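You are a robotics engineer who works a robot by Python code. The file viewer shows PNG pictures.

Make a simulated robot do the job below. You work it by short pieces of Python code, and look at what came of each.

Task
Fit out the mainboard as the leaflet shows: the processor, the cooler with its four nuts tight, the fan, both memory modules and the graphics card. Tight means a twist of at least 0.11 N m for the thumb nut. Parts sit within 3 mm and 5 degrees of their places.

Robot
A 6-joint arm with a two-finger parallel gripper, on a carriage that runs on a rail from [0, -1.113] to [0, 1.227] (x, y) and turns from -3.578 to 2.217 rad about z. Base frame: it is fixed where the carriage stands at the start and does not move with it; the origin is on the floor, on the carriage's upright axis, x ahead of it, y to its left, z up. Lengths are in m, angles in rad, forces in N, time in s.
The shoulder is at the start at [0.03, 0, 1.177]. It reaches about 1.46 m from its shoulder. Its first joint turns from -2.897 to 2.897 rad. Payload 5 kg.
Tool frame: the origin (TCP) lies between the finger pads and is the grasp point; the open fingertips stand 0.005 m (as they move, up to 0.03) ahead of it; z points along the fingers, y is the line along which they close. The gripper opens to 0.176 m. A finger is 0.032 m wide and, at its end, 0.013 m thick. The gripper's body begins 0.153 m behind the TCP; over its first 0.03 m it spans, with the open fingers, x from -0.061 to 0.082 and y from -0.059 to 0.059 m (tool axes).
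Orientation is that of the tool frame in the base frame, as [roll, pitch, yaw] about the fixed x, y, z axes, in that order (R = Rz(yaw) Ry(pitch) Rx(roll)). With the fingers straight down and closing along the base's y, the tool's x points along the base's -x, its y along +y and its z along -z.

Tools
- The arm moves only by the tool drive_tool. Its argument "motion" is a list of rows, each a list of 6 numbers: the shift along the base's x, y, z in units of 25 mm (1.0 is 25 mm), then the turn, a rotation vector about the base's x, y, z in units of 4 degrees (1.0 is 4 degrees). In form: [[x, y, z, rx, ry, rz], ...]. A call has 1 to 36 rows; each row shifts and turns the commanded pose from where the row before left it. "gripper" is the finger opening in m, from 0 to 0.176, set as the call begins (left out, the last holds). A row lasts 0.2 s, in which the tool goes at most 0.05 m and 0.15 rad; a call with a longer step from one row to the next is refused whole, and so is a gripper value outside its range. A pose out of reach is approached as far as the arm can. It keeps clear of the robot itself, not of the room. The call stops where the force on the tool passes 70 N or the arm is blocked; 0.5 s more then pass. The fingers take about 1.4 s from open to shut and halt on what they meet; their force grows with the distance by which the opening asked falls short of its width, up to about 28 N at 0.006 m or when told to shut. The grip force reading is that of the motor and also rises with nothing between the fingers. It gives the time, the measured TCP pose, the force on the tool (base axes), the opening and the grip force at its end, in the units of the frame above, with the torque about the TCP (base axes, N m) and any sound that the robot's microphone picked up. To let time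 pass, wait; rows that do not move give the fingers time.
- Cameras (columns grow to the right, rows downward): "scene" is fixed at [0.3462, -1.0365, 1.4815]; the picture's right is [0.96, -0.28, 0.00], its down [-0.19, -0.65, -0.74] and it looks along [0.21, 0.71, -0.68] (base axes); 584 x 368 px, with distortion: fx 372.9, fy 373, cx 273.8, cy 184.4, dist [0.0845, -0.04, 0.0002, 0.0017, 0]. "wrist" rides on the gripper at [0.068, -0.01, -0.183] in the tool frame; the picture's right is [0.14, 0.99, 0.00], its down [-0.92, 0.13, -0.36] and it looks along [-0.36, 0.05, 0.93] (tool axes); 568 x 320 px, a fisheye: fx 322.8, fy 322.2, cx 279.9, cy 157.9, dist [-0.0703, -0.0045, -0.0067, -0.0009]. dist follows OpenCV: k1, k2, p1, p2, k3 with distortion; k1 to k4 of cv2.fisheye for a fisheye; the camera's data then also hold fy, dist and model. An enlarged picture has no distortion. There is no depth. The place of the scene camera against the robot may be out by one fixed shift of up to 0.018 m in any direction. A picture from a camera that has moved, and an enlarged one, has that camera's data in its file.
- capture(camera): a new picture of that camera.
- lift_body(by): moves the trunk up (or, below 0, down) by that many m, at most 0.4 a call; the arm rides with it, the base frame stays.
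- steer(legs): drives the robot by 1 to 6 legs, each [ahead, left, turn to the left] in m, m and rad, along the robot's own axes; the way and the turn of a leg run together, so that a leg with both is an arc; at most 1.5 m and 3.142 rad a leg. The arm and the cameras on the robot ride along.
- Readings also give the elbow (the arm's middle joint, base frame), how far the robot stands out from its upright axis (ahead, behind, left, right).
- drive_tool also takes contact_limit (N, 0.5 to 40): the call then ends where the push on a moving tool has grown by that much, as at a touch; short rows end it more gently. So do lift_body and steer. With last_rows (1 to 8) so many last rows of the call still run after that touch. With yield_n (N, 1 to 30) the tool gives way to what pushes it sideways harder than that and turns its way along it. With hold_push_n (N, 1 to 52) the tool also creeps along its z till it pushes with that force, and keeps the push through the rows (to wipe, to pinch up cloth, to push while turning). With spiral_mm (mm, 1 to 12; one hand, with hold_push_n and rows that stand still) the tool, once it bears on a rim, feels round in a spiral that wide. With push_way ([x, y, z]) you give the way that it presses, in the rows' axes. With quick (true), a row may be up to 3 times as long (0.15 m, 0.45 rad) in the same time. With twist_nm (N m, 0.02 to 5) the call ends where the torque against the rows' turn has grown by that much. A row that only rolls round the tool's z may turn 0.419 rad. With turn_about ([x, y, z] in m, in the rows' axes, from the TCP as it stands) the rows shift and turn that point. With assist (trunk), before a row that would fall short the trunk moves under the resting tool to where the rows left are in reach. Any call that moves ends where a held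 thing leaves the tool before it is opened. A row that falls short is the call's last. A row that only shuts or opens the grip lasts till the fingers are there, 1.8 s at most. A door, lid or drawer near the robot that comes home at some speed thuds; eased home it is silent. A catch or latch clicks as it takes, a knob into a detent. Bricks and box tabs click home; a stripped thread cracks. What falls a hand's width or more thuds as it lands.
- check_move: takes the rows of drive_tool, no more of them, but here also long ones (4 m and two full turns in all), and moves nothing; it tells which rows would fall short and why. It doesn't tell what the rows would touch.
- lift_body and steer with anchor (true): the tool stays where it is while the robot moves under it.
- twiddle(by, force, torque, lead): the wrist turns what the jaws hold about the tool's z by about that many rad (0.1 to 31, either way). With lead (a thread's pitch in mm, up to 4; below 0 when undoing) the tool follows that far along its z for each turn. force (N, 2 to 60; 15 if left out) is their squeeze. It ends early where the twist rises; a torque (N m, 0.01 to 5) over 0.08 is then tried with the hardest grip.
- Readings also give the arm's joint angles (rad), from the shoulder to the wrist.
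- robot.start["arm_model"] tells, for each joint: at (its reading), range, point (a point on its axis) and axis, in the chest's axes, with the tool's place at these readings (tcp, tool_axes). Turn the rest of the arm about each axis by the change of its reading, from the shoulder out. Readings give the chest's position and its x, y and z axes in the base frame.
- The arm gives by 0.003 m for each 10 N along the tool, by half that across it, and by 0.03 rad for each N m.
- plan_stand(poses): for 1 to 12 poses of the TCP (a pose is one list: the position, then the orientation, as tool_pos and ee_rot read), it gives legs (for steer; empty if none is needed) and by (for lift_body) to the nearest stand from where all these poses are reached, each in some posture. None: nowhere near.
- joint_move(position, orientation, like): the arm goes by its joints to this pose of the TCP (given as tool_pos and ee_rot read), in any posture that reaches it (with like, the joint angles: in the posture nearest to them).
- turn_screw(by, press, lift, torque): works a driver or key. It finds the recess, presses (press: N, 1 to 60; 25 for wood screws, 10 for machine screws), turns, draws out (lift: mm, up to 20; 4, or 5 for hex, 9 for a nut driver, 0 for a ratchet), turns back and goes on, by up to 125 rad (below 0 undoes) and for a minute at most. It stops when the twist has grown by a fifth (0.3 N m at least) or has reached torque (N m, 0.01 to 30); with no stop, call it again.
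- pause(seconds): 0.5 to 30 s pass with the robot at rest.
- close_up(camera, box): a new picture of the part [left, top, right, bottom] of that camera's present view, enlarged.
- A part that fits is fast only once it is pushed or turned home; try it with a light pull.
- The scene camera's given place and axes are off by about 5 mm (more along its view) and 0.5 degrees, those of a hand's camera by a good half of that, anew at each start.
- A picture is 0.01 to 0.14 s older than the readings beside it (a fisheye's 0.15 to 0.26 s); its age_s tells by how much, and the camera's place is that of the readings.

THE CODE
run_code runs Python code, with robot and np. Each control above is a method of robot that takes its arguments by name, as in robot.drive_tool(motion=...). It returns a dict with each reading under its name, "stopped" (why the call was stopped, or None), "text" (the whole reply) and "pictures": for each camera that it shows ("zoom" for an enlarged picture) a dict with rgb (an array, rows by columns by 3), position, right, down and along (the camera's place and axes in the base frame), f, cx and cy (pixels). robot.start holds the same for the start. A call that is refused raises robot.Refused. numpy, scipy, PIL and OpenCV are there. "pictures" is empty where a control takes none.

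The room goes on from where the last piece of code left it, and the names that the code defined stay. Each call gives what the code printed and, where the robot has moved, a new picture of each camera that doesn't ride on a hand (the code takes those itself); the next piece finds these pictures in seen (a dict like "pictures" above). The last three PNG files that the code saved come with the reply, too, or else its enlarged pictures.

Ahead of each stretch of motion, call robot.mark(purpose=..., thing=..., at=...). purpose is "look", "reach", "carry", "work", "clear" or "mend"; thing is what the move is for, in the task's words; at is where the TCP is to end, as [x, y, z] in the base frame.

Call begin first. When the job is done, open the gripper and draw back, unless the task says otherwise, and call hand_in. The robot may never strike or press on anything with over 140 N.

Request:
begin()

```text
The code runs in /workdir/runs/start0.
time_s: 0.0
tool_pos: [0.383, -0.5126, 1.053]
ee_rot: [3.141, 0.0, -3.139]
force: [0.3, 1.1, 0.0]
torque: [-0.06, 0.0, -0.01]
width: 0.1759
gripper_force: 0.0
joint angles: [0.969, 0.44, 0.0, 2.093, 0.0, 0.609, -0.969]
elbow: [0.2101, -0.266, 1.7502]
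trunk travel left (down, up): [-0.144, 0.206]
robot x, y, heading: [-0.0006, -0.0003, 0.001]
stands out: [0.452, 0.247, 1.457, 1.343]
chest position: [0.0001, -0.0011, 1.1767]
chest axes: [[1.0, 0.0, 0.0], [0.0, 1.0, 0.0], [0.0, 0.0, 1.0]]
at 0 s; pictures: scene
```

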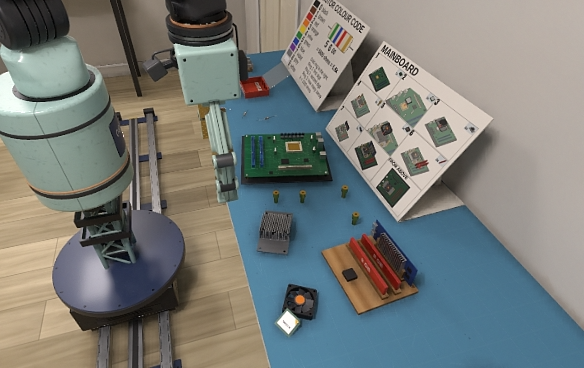

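```python
from PIL import Image
import cv2
def save(p,name):
    Image.fromarray(np.asarray(p['rgb']).astype(np.uint8)).save(name)
print(robot.start.keys())
print(robot.start['arm_model'])
print(robot.start['text'])
r=robot.close_up(camera='scene',box=[320,35,500,225]); z=r['pictures']['zoom']; save(z,'leaf.png'); print(z['rgb'].shape, {k:v for k,v in z.items() if k!='rgb'})
r=robot.close_up(camera='scene',box=[230,120,370,235]); save(r['pictures']['zoom'],'board.png')
r=robot.capture(camera='wrist'); save(r['pictures']['wrist'],'w.png');print({k:v for k,v in r['pictures']['wrist'].items() if k!='rgb'})
```

```text
dict_keys(['stopped', 'text', 'time_s', 'tool_pos', 'ee_rot', 'force', 'torque', 'width', 'gripper_force', 'joint angles', 'elbow', 'trunk travel left (down, up)', 'robot x, y, heading', 'stands out', 'chest position', 'chest axes', 'pictures', 'arm_model'])
{'at': [0.96918, 0.43982, 0.0, 2.09335, -0.00035, 0.60842, -0.96883], 'range': [[-2.86234, 2.86234], [-1.46608, 2.05949], [0.0, 0.0], [0.03491, 2.56563], [-2.86234, 2.86234], [-2.00713, 2.00713], [-3.00197, 3.00197]], 'point': [[0.03, 0.0, -0.178], [0.03, 0.0, 0.0], [0.077, -0.0684, 0.1763], [0.2096, -0.2616, 0.5686], [0.2792, -0.363, 0.4708], [0.3827, -0.5137, 0.2083], [0.3826, -0.5137, 0.1383]], 'axis': [[0.0, 0.0, -1.0], [0.8244, 0.5659, 0.0], [0.0, 0.0, 0.0], [0.8244, 0.5659, 0.0], [0.3235, -0.4712, -0.8206], [0.8243, 0.5662, -0.0002], [-0.0002, -0.0001, -1.0]], 'slides': [False, False, False, False, False, False, False], 'tcp': [0.3826, -0.5138, -0.1247], 'tool_axes': [[-1.0, 0.0001, 0.0002], [0.0001, 1.0, -0.0001], [-0.0002, -0.0001, -1.0]]}
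time_s: 0.0
tool_pos: [0.383, -0.5126, 1.053]
ee_rot: [3.141, 0.0, -3.139]
force: [0.3, 1.1, 0.0]
torque: [-0.06, 0.0, -0.01]
width: 0.1759
gripper_force: 0.0
joint angles: [0.969, 0.44, 0.0, 2.093, 0.0, 0.609, -0.969]
elbow: [0.2101, -0.266, 1.7502]
trunk travel left (down, up): [-0.144, 0.206]
robot x, y, heading: [-0.0006, -0.0003, 0.001]
stands out: [0.452, 0.247, 1.457, 1.343]
chest position: [0.0001, -0.0011, 1.1767]
chest axes: [[1.0, 0.0, 0.0], [0.0, 1.0, 0.0], [0.0, 0.0, 1.0]]
(372, 584, 3) {'position': array([ 0.3462, -1.0365,  1.4815]), 'right': array([ 0.9588, -0.284 ,  0.    ]), 'down': array([-0.192 , -0.6481, -0.7369]), 'along': array([ 0.2093,  0.7066, -0.676 ]), 'f': 738.8, 'cx': 28.9, 'cy': 291.9, 'age_s': 0.049}
{'position': array([ 0.3145, -0.5242,  1.2354]), 'right': array([-0.1372,  0.9905, -0.0014]), 'down': array([0.9234, 0.1285, 0.3618]), 'along': array([ 0.3585,  0.0483, -0.9323]), 'f': 322.8, 'cx': 279.9, 'cy': 157.9, 'fy': 322.2, 'dist': array([-0.0703, -0.0045, -0.0067, -0.0009]), 'model': 'fisheye', 'age_s': 0.222}
at 0 s; pictures: leaf.png, board.png, w.png
```

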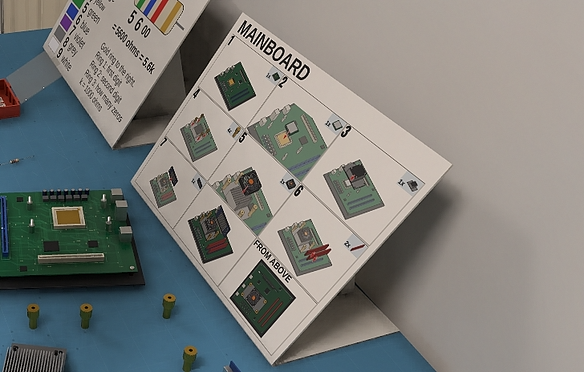

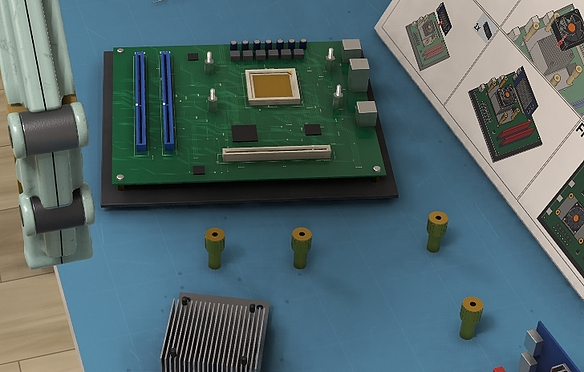

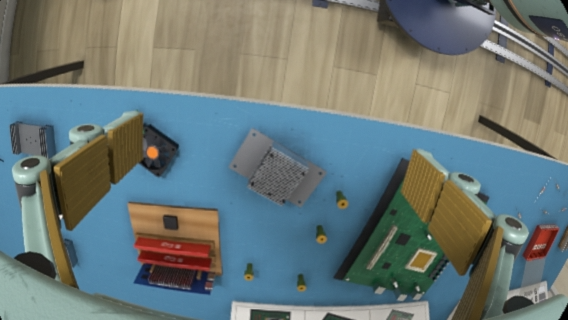

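```python
def zoom(cam,cx,cy,w=97,name=None):
    W,H=(584,368) if cam=='scene' else (568,320)
    h=w*H/W
    box=[int(round(max(0,cx-w/2))),int(round(max(0,cy-h/2))),int(round(min(W,cx+w/2))),int(round(min(H,cy+h/2)))]
    p=robot.close_up(camera=cam,box=box)['pictures']['zoom']
    if name: save(p,name)
    return p
def ray(p,u,v):
    if p.get('model')=='fisheye':
        K=np.array([[p['f'],0,p['cx']],[0,p['fy'],p['cy']],[0,0,1.]])
        x,y=cv2.fisheye.undistortPoints(np.array([[[u,v]]],float),K,np.array(p['dist'],float))[0,0]
    elif 'dist' in p:
        K=np.array([[p['f'],0,p['cx']],[0,p['fy'],p['cy']],[0,0,1.]])
        x,y=cv2.undistortPoints(np.array([[[u,v]]],float),K,np.array(p['dist'],float))[0,0]
    else:
        x=(u-p['cx'])/p['f']; y=(v-p['cy'])/p['f']
    d=x*np.array(p['right'])+y*np.array(p['down'])+np.array(p['along'])
    return np.array(p['position']),d/np.linalg.norm(d)
def proj(p,P):
    P=np.atleast_2d(np.array(P,float))-p['position']
    c=np.stack([P@p['right'],P@p['down'],P@p['along']],-1)
    x=c[:,0]/c[:,2]; y=c[:,1]/c[:,2]
    fy=p.get('fy',p['f'])
    if p.get('model')=='fisheye':
        r=np.hypot(x,y)+1e-12; t=np.arctan(r); k=p['dist']
        td=t*(1+k[0]*t**2+k[1]*t**4+k[2]*t**6+k[3]*t**8); x=x*td/r; y=y*td/r
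    elif 'dist' in p:
        k=p['dist']; r2=x*x+y*y; s=1+k[0]*r2+k[1]*r2**2+k[4]*r2**3
        x,y=x*s+2*k[2]*x*y+k[3]*(r2+2*x*x), y*s+k[2]*(r2+2*y*y)+2*k[3]*x*y
    return np.stack([p['f']*x+p['cx'],fy*y+p['cy']],-1)
def onz(p,u,v,z):
    o,d=ray(p,u,v); return o+d*(z-o[2])/d[2]
def tri(*obs):
    A=np.zeros((3,3));b=np.zeros(3);rs=[ray(*o) for o in obs]
    for o,d in rs:
        M=np.eye(3)-np.outer(d,d);A+=M;b+=M@o
    X=np.linalg.solve(A,b)
    return X,[round(float(np.linalg.norm(np.cross(X-o,d))),4) for o,d in rs]
def big(p,name,s=2):
    im=Image.fromarray(np.asarray(p['rgb']).astype(np.uint8)); im.resize((im.width*s,im.height*s),Image.BICUBIC).save(name)
np.set_printoptions(precision=4,suppress=True)
Z={}
for n,(u,v) in dict(l1=(395,85),l2=(410,118),l3=(385,145)).items():
    Z[n]=zoom('scene',u,v); big(Z[n],n+'.png'); print(Z[n]['f'],Z[n]['rgb'].shape)
```

```text
2251.9 (372, 584, 3)
2251.9 (372, 584, 3)
2248.9 (372, 584, 3)
at 0 s; pictures: l1.png, l2.png, l3.png
```

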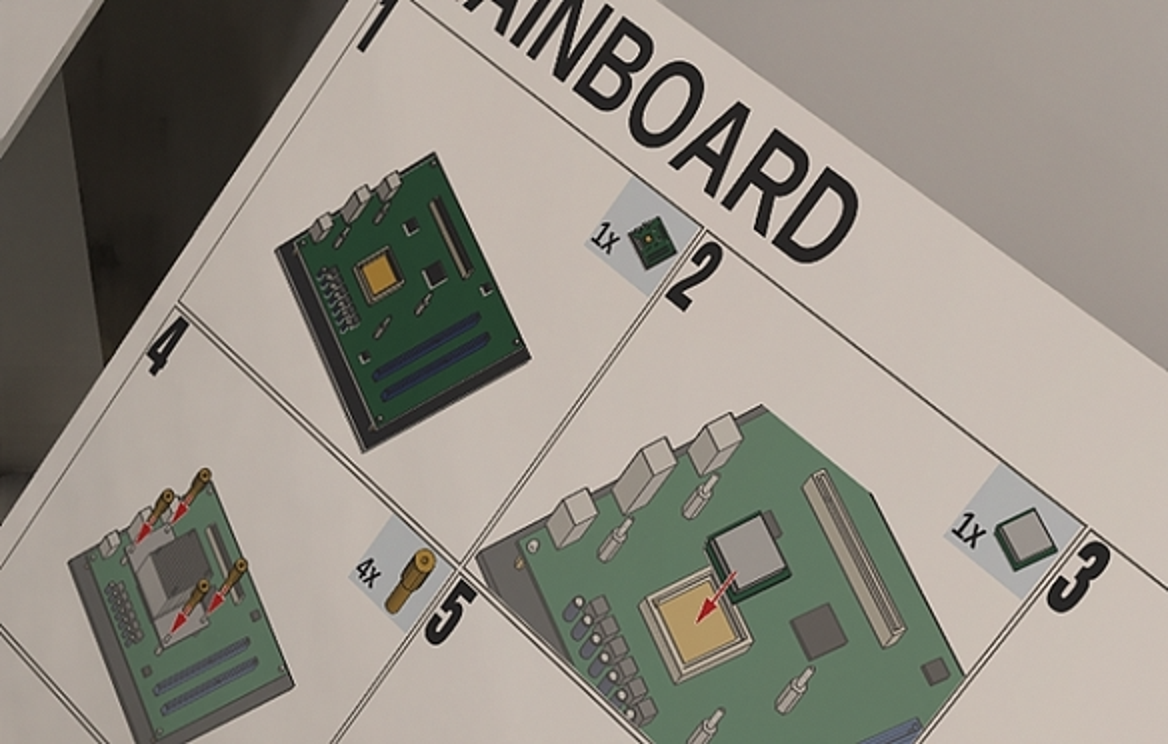

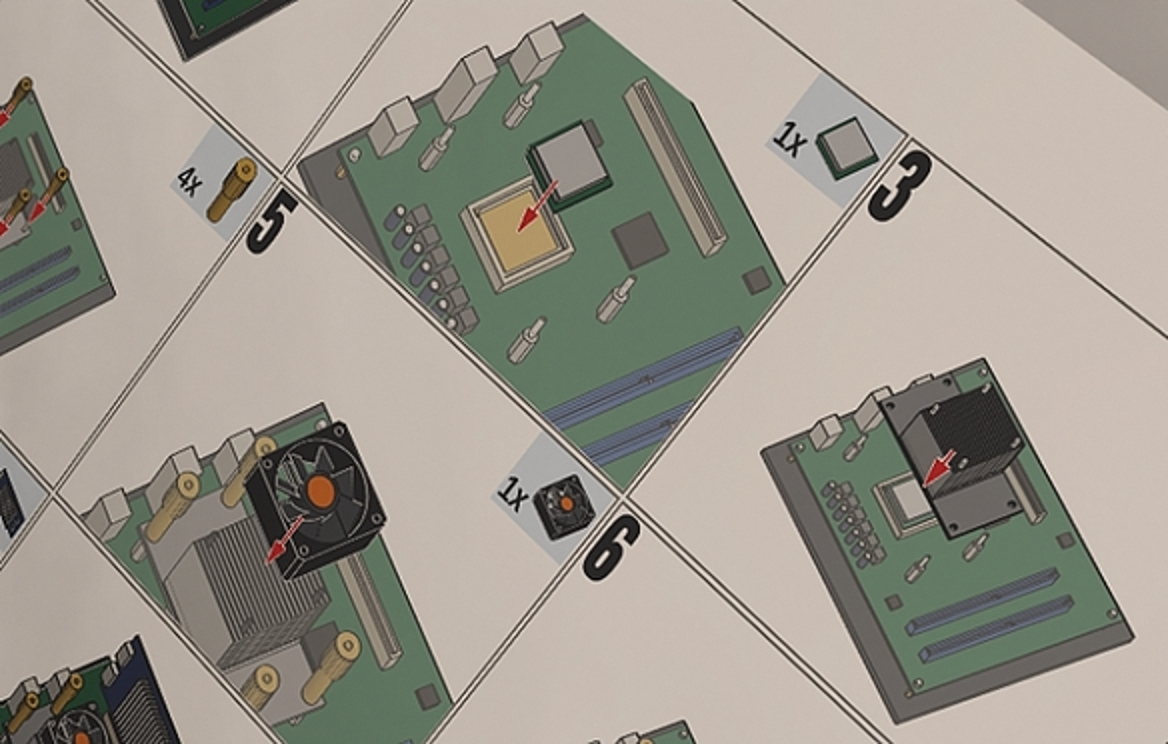

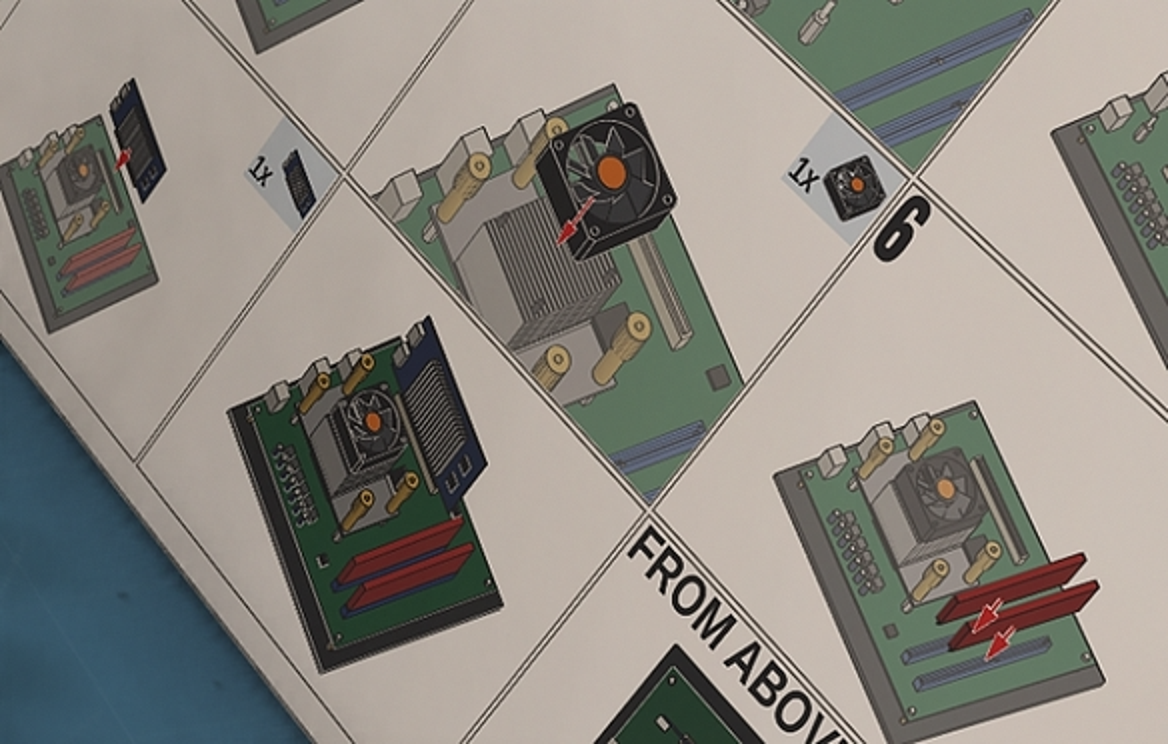

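```python
for n,(u,v) in dict(l4=(400,180),b1=(300,152),b2=(265,156)).items():
    Z[n]=zoom('scene',u,v,80); big(Z[n],n+'.png'); print(Z[n]['f'],Z[n]['rgb'].shape)
```

```text
2789.8 (372, 584, 3)
2730.7 (372, 584, 3)
2725.1 (372, 584, 3)
at 0 s; pictures: l4.png, b1.png, b2.png
```

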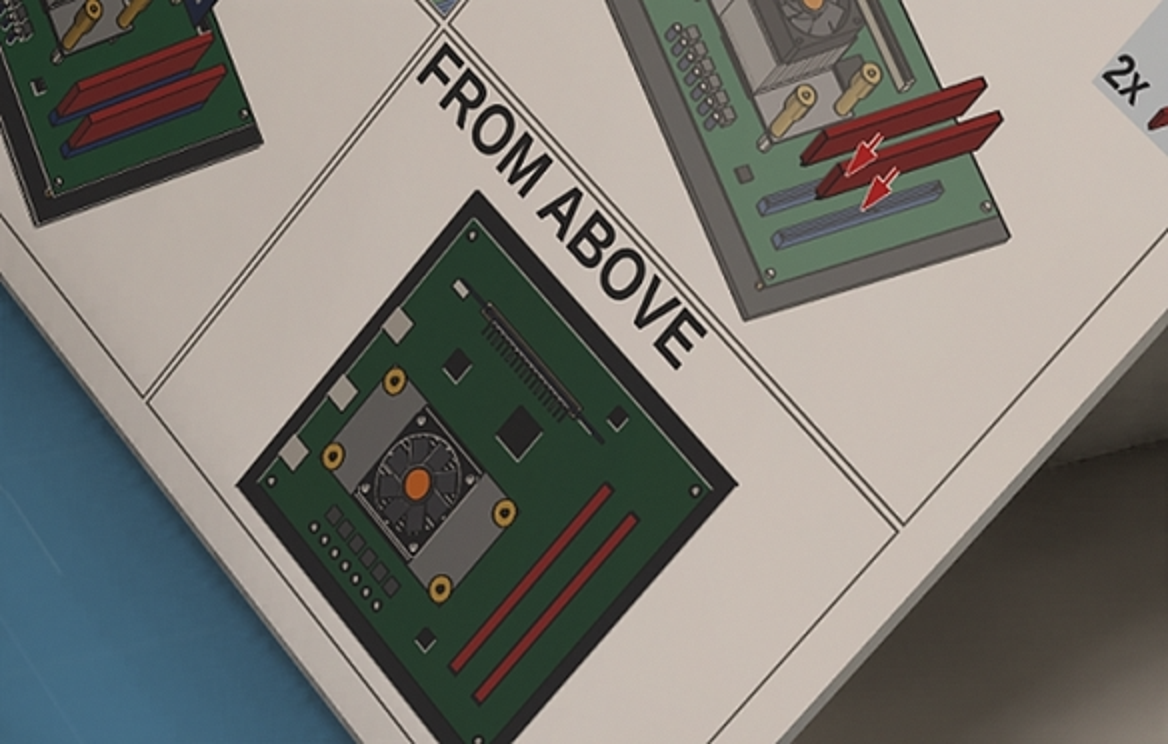

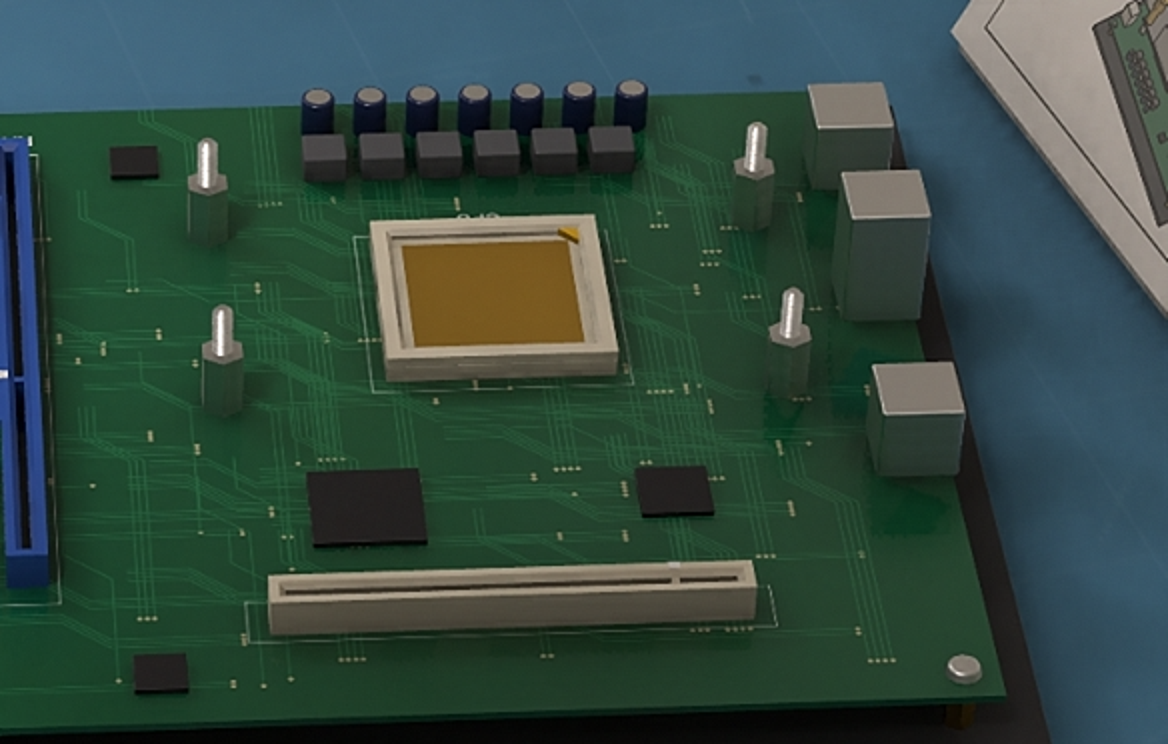

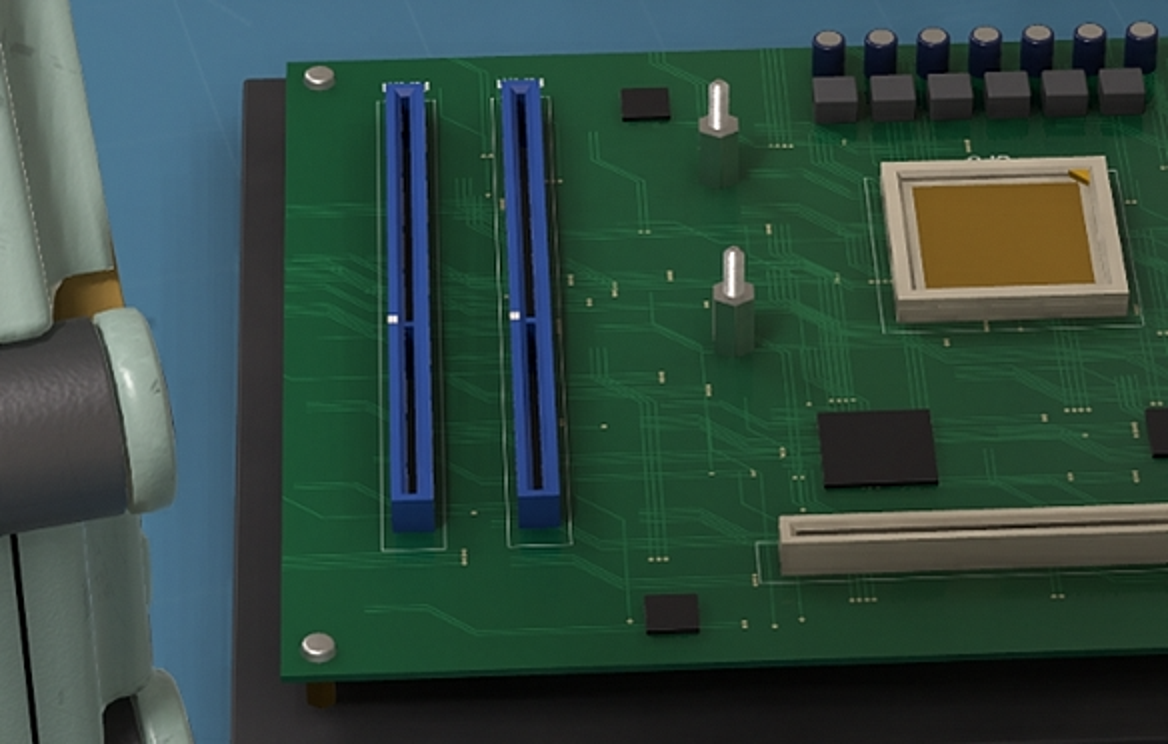

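```python
for n,(u,v,w) in dict(p1=(296,310,90),p2=(370,265,130),p3=(290,220,110)).items():
    Z[n]=zoom('scene',u,v,w); big(Z[n],n+'.png'); print(Z[n]['f'],Z[n]['rgb'].shape)
```

```text
2439.8 (372, 584, 3)
1701.9 (372, 584, 3)
1985.8 (372, 584, 3)
at 0 s; pictures: p1.png, p2.png, p3.png
```

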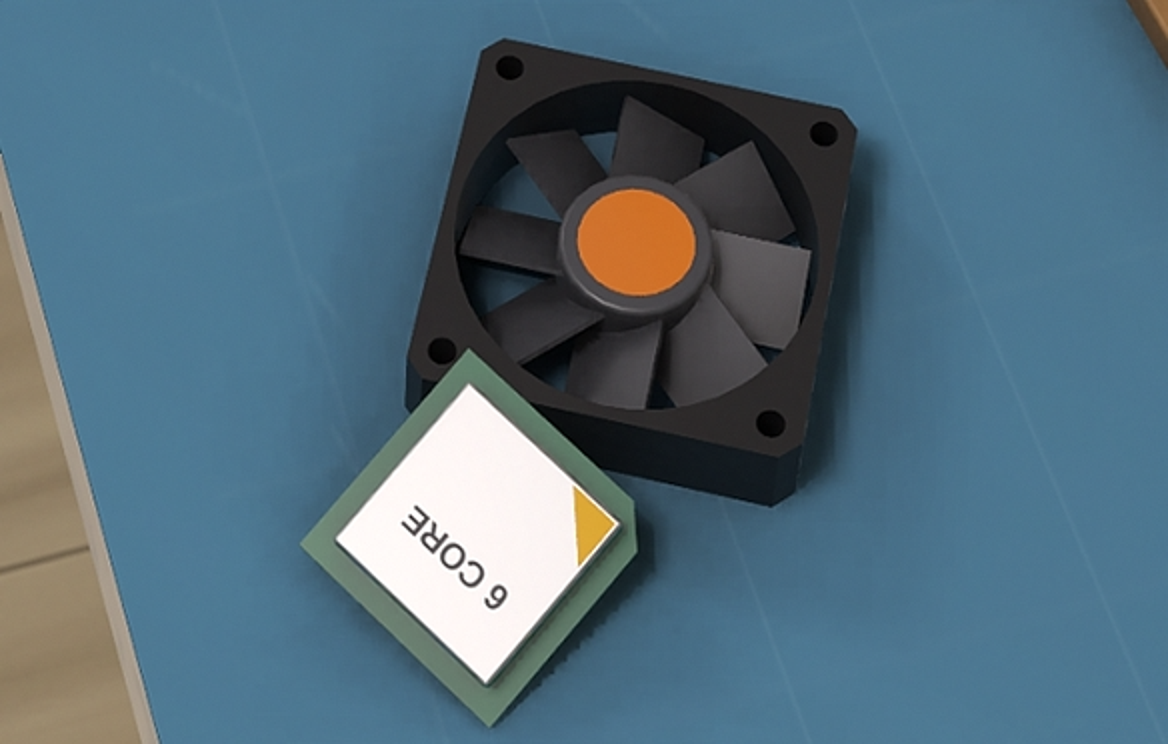

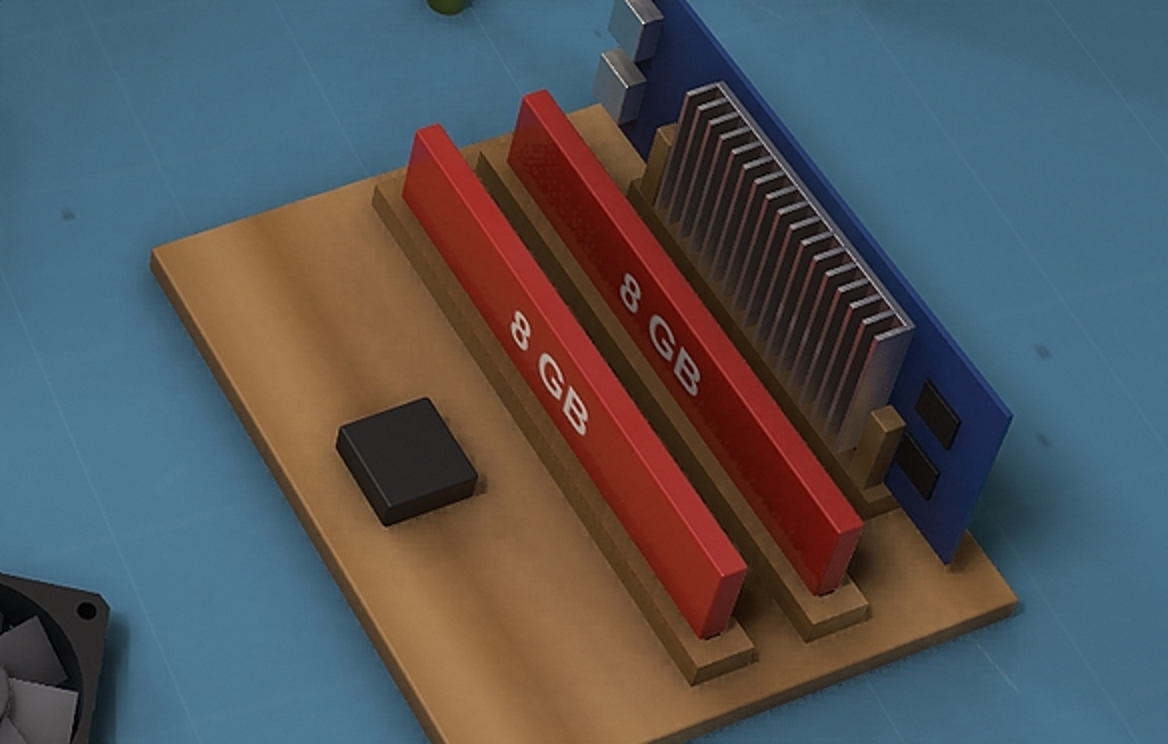

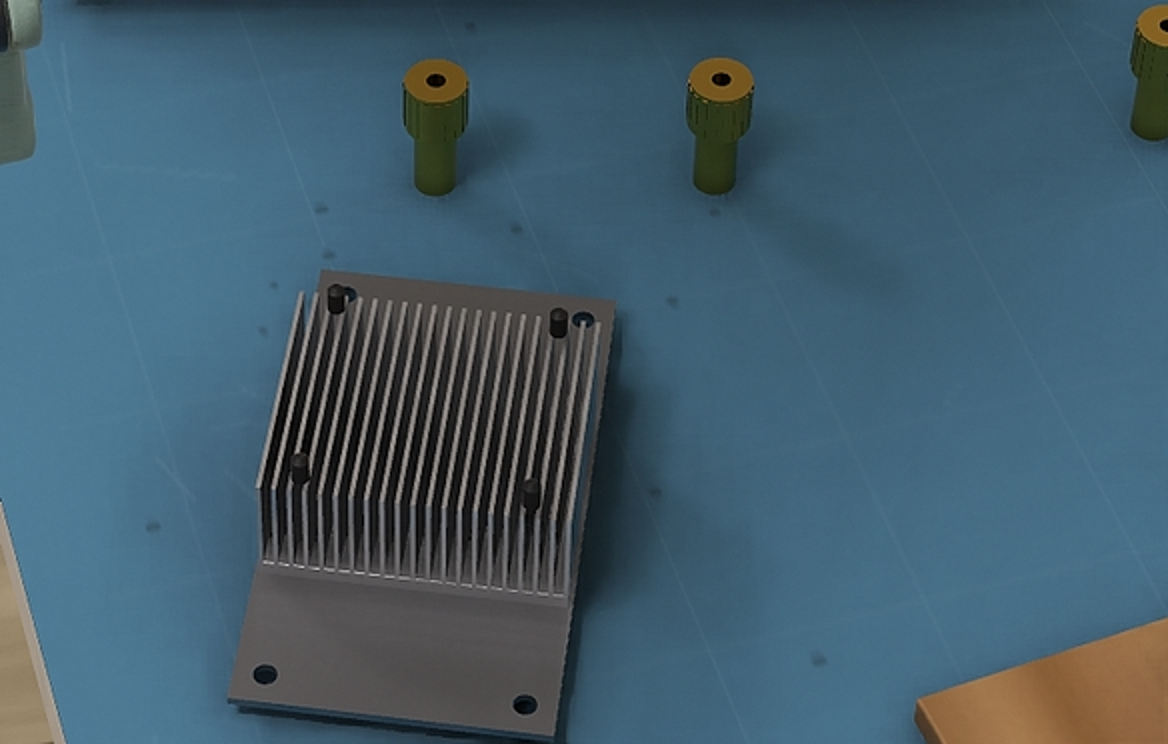

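```python
for n,(u,v,w) in dict(w1=(140,150,110),w2=(280,180,150),w3=(175,245,150)).items():
    Z[n]=zoom('wrist',u,v,w); big(Z[n],n+'.png'); print({k:v for k,v in Z[n].items() if k!='rgb'},Z[n]['rgb'].shape)
```

```text
{'position': array([ 0.3145, -0.5242,  1.2354]), 'right': array([-0.1372,  0.9905, -0.0014]), 'down': array([0.9234, 0.1285, 0.3618]), 'along': array([ 0.3585,  0.0483, -0.9323]), 'f': 1260.0, 'cx': 909.0, 'cy': 321.0, 'age_s': 0.222} (568, 568, 3)
{'position': array([ 0.3145, -0.5242,  1.2354]), 'right': array([-0.1372,  0.9905, -0.0014]), 'down': array([0.9234, 0.1285, 0.3618]), 'along': array([ 0.3585,  0.0483, -0.9323]), 'f': 1176.1, 'cx': 283.6, 'cy': 199.5, 'age_s': 0.222} (568, 568, 3)
{'position': array([ 0.3145, -0.5242,  1.2354]), 'right': array([-0.1372,  0.9905, -0.0014]), 'down': array([0.9234, 0.1285, 0.3618]), 'along': array([ 0.3585,  0.0483, -0.9323]), 'f': 932.8, 'cx': 655.3, 'cy': -17.9, 'age_s': 0.222} (568, 568, 3)
at 0 s; pictures: w1.png, w2.png, w3.png
```

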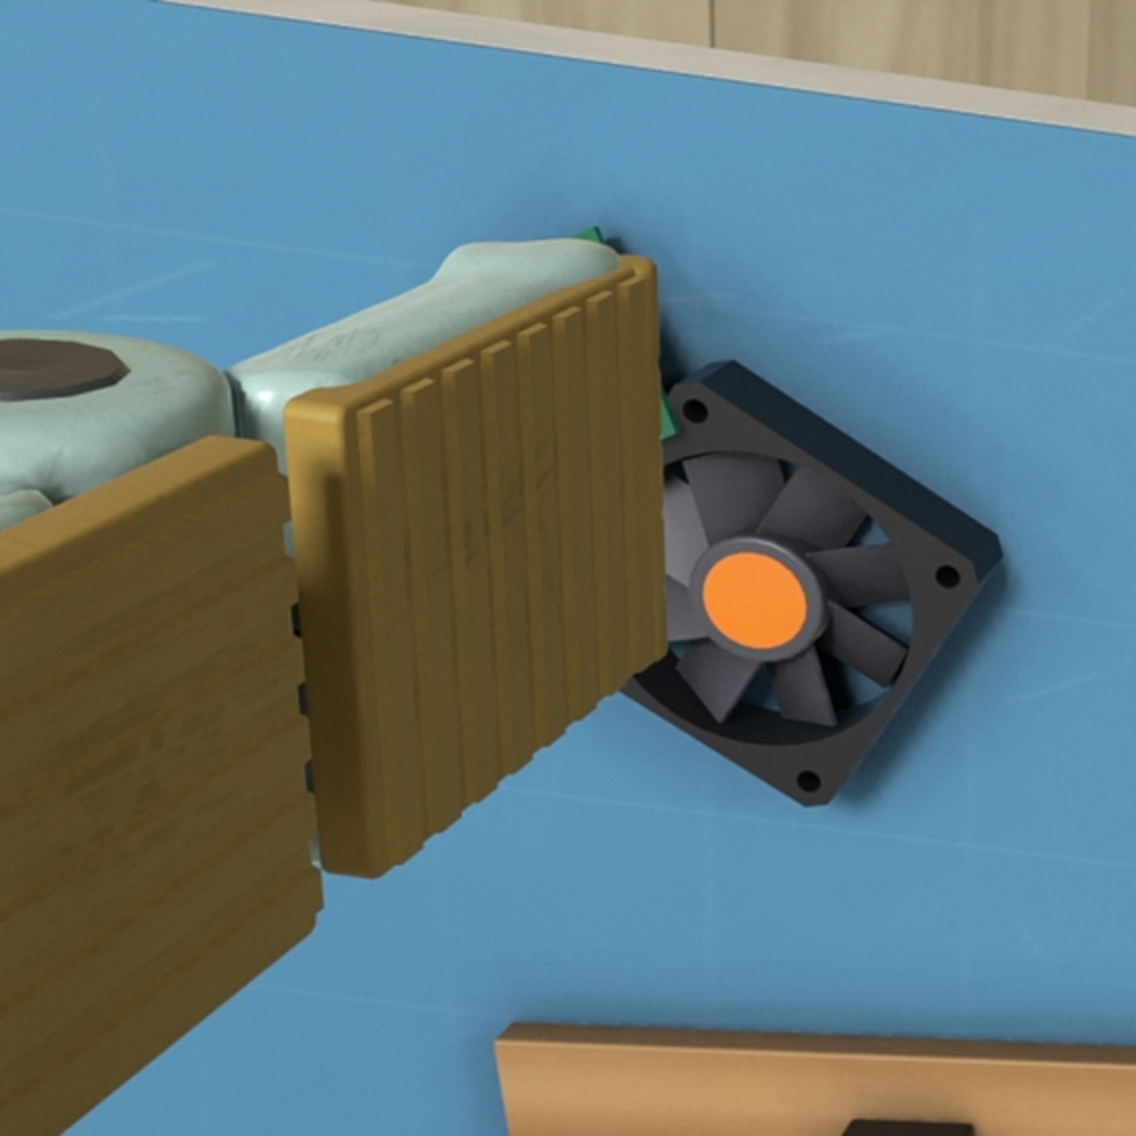

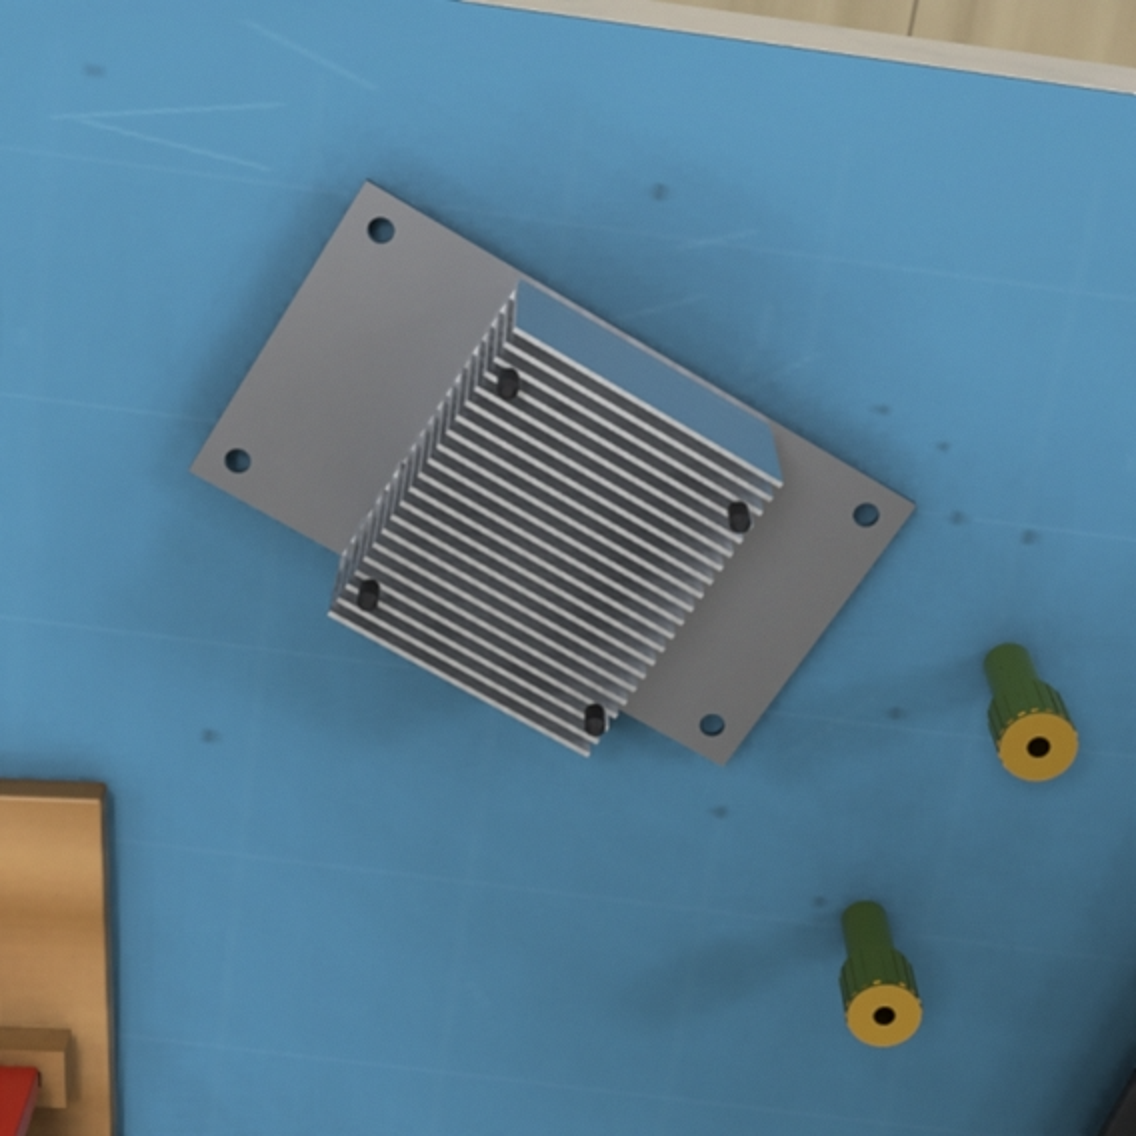

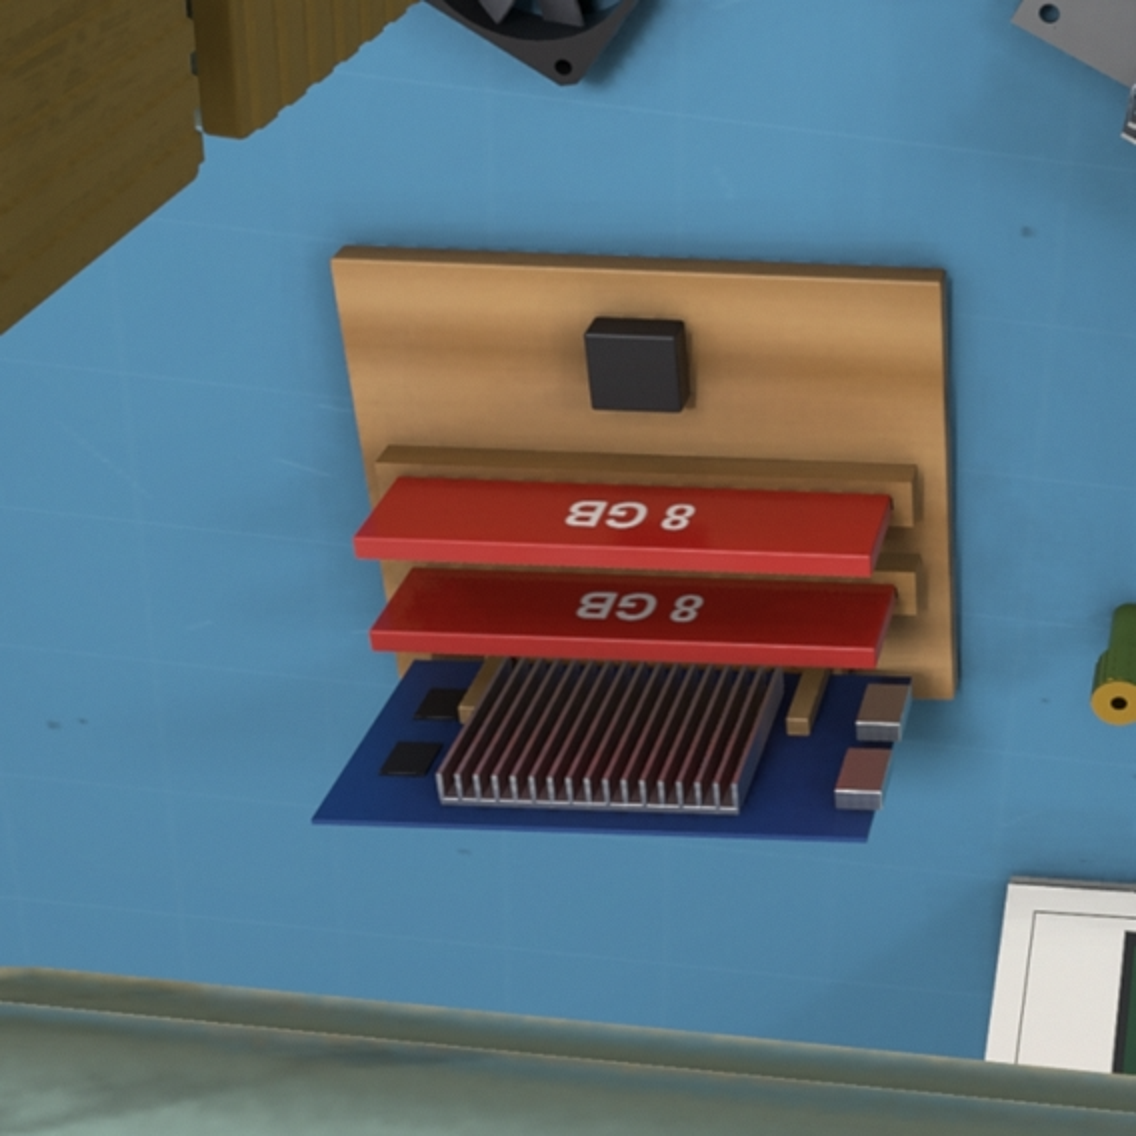

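```python
for n,(u,v,w) in dict(w4=(400,255,130),w5=(295,245,150)).items():
    Z[n]=zoom('wrist',u,v,w); big(Z[n],n+'.png'); print({k:v for k,v in Z[n].items() if k!='rgb'},Z[n]['rgb'].shape)
Z['p4']=zoom('scene',318,203,105); big(Z['p4'],'p4.png')
r=robot.capture(camera='wrist'); print(r.keys(), r['text'])
```

```text
{'position': array([ 0.3145, -0.5242,  1.2354]), 'right': array([-0.1372,  0.9905, -0.0014]), 'down': array([0.9234, 0.1285, 0.3618]), 'along': array([ 0.3585,  0.0483, -0.9323]), 'f': 1010.6, 'cx': -177.2, 'cy': -83.3, 'age_s': 0.222} (568, 568, 3)
{'position': array([ 0.3145, -0.5242,  1.2354]), 'right': array([-0.1372,  0.9905, -0.0014]), 'down': array([0.9234, 0.1285, 0.3618]), 'along': array([ 0.3585,  0.0483, -0.9323]), 'f': 1109.4, 'cx': 223.8, 'cy': -41.3, 'age_s': 0.222} (568, 568, 3)
dict_keys(['stopped', 'text', 'taken', 'pictures']) taken
at 0 s; pictures: w4.png, w5.png, p4.png
```

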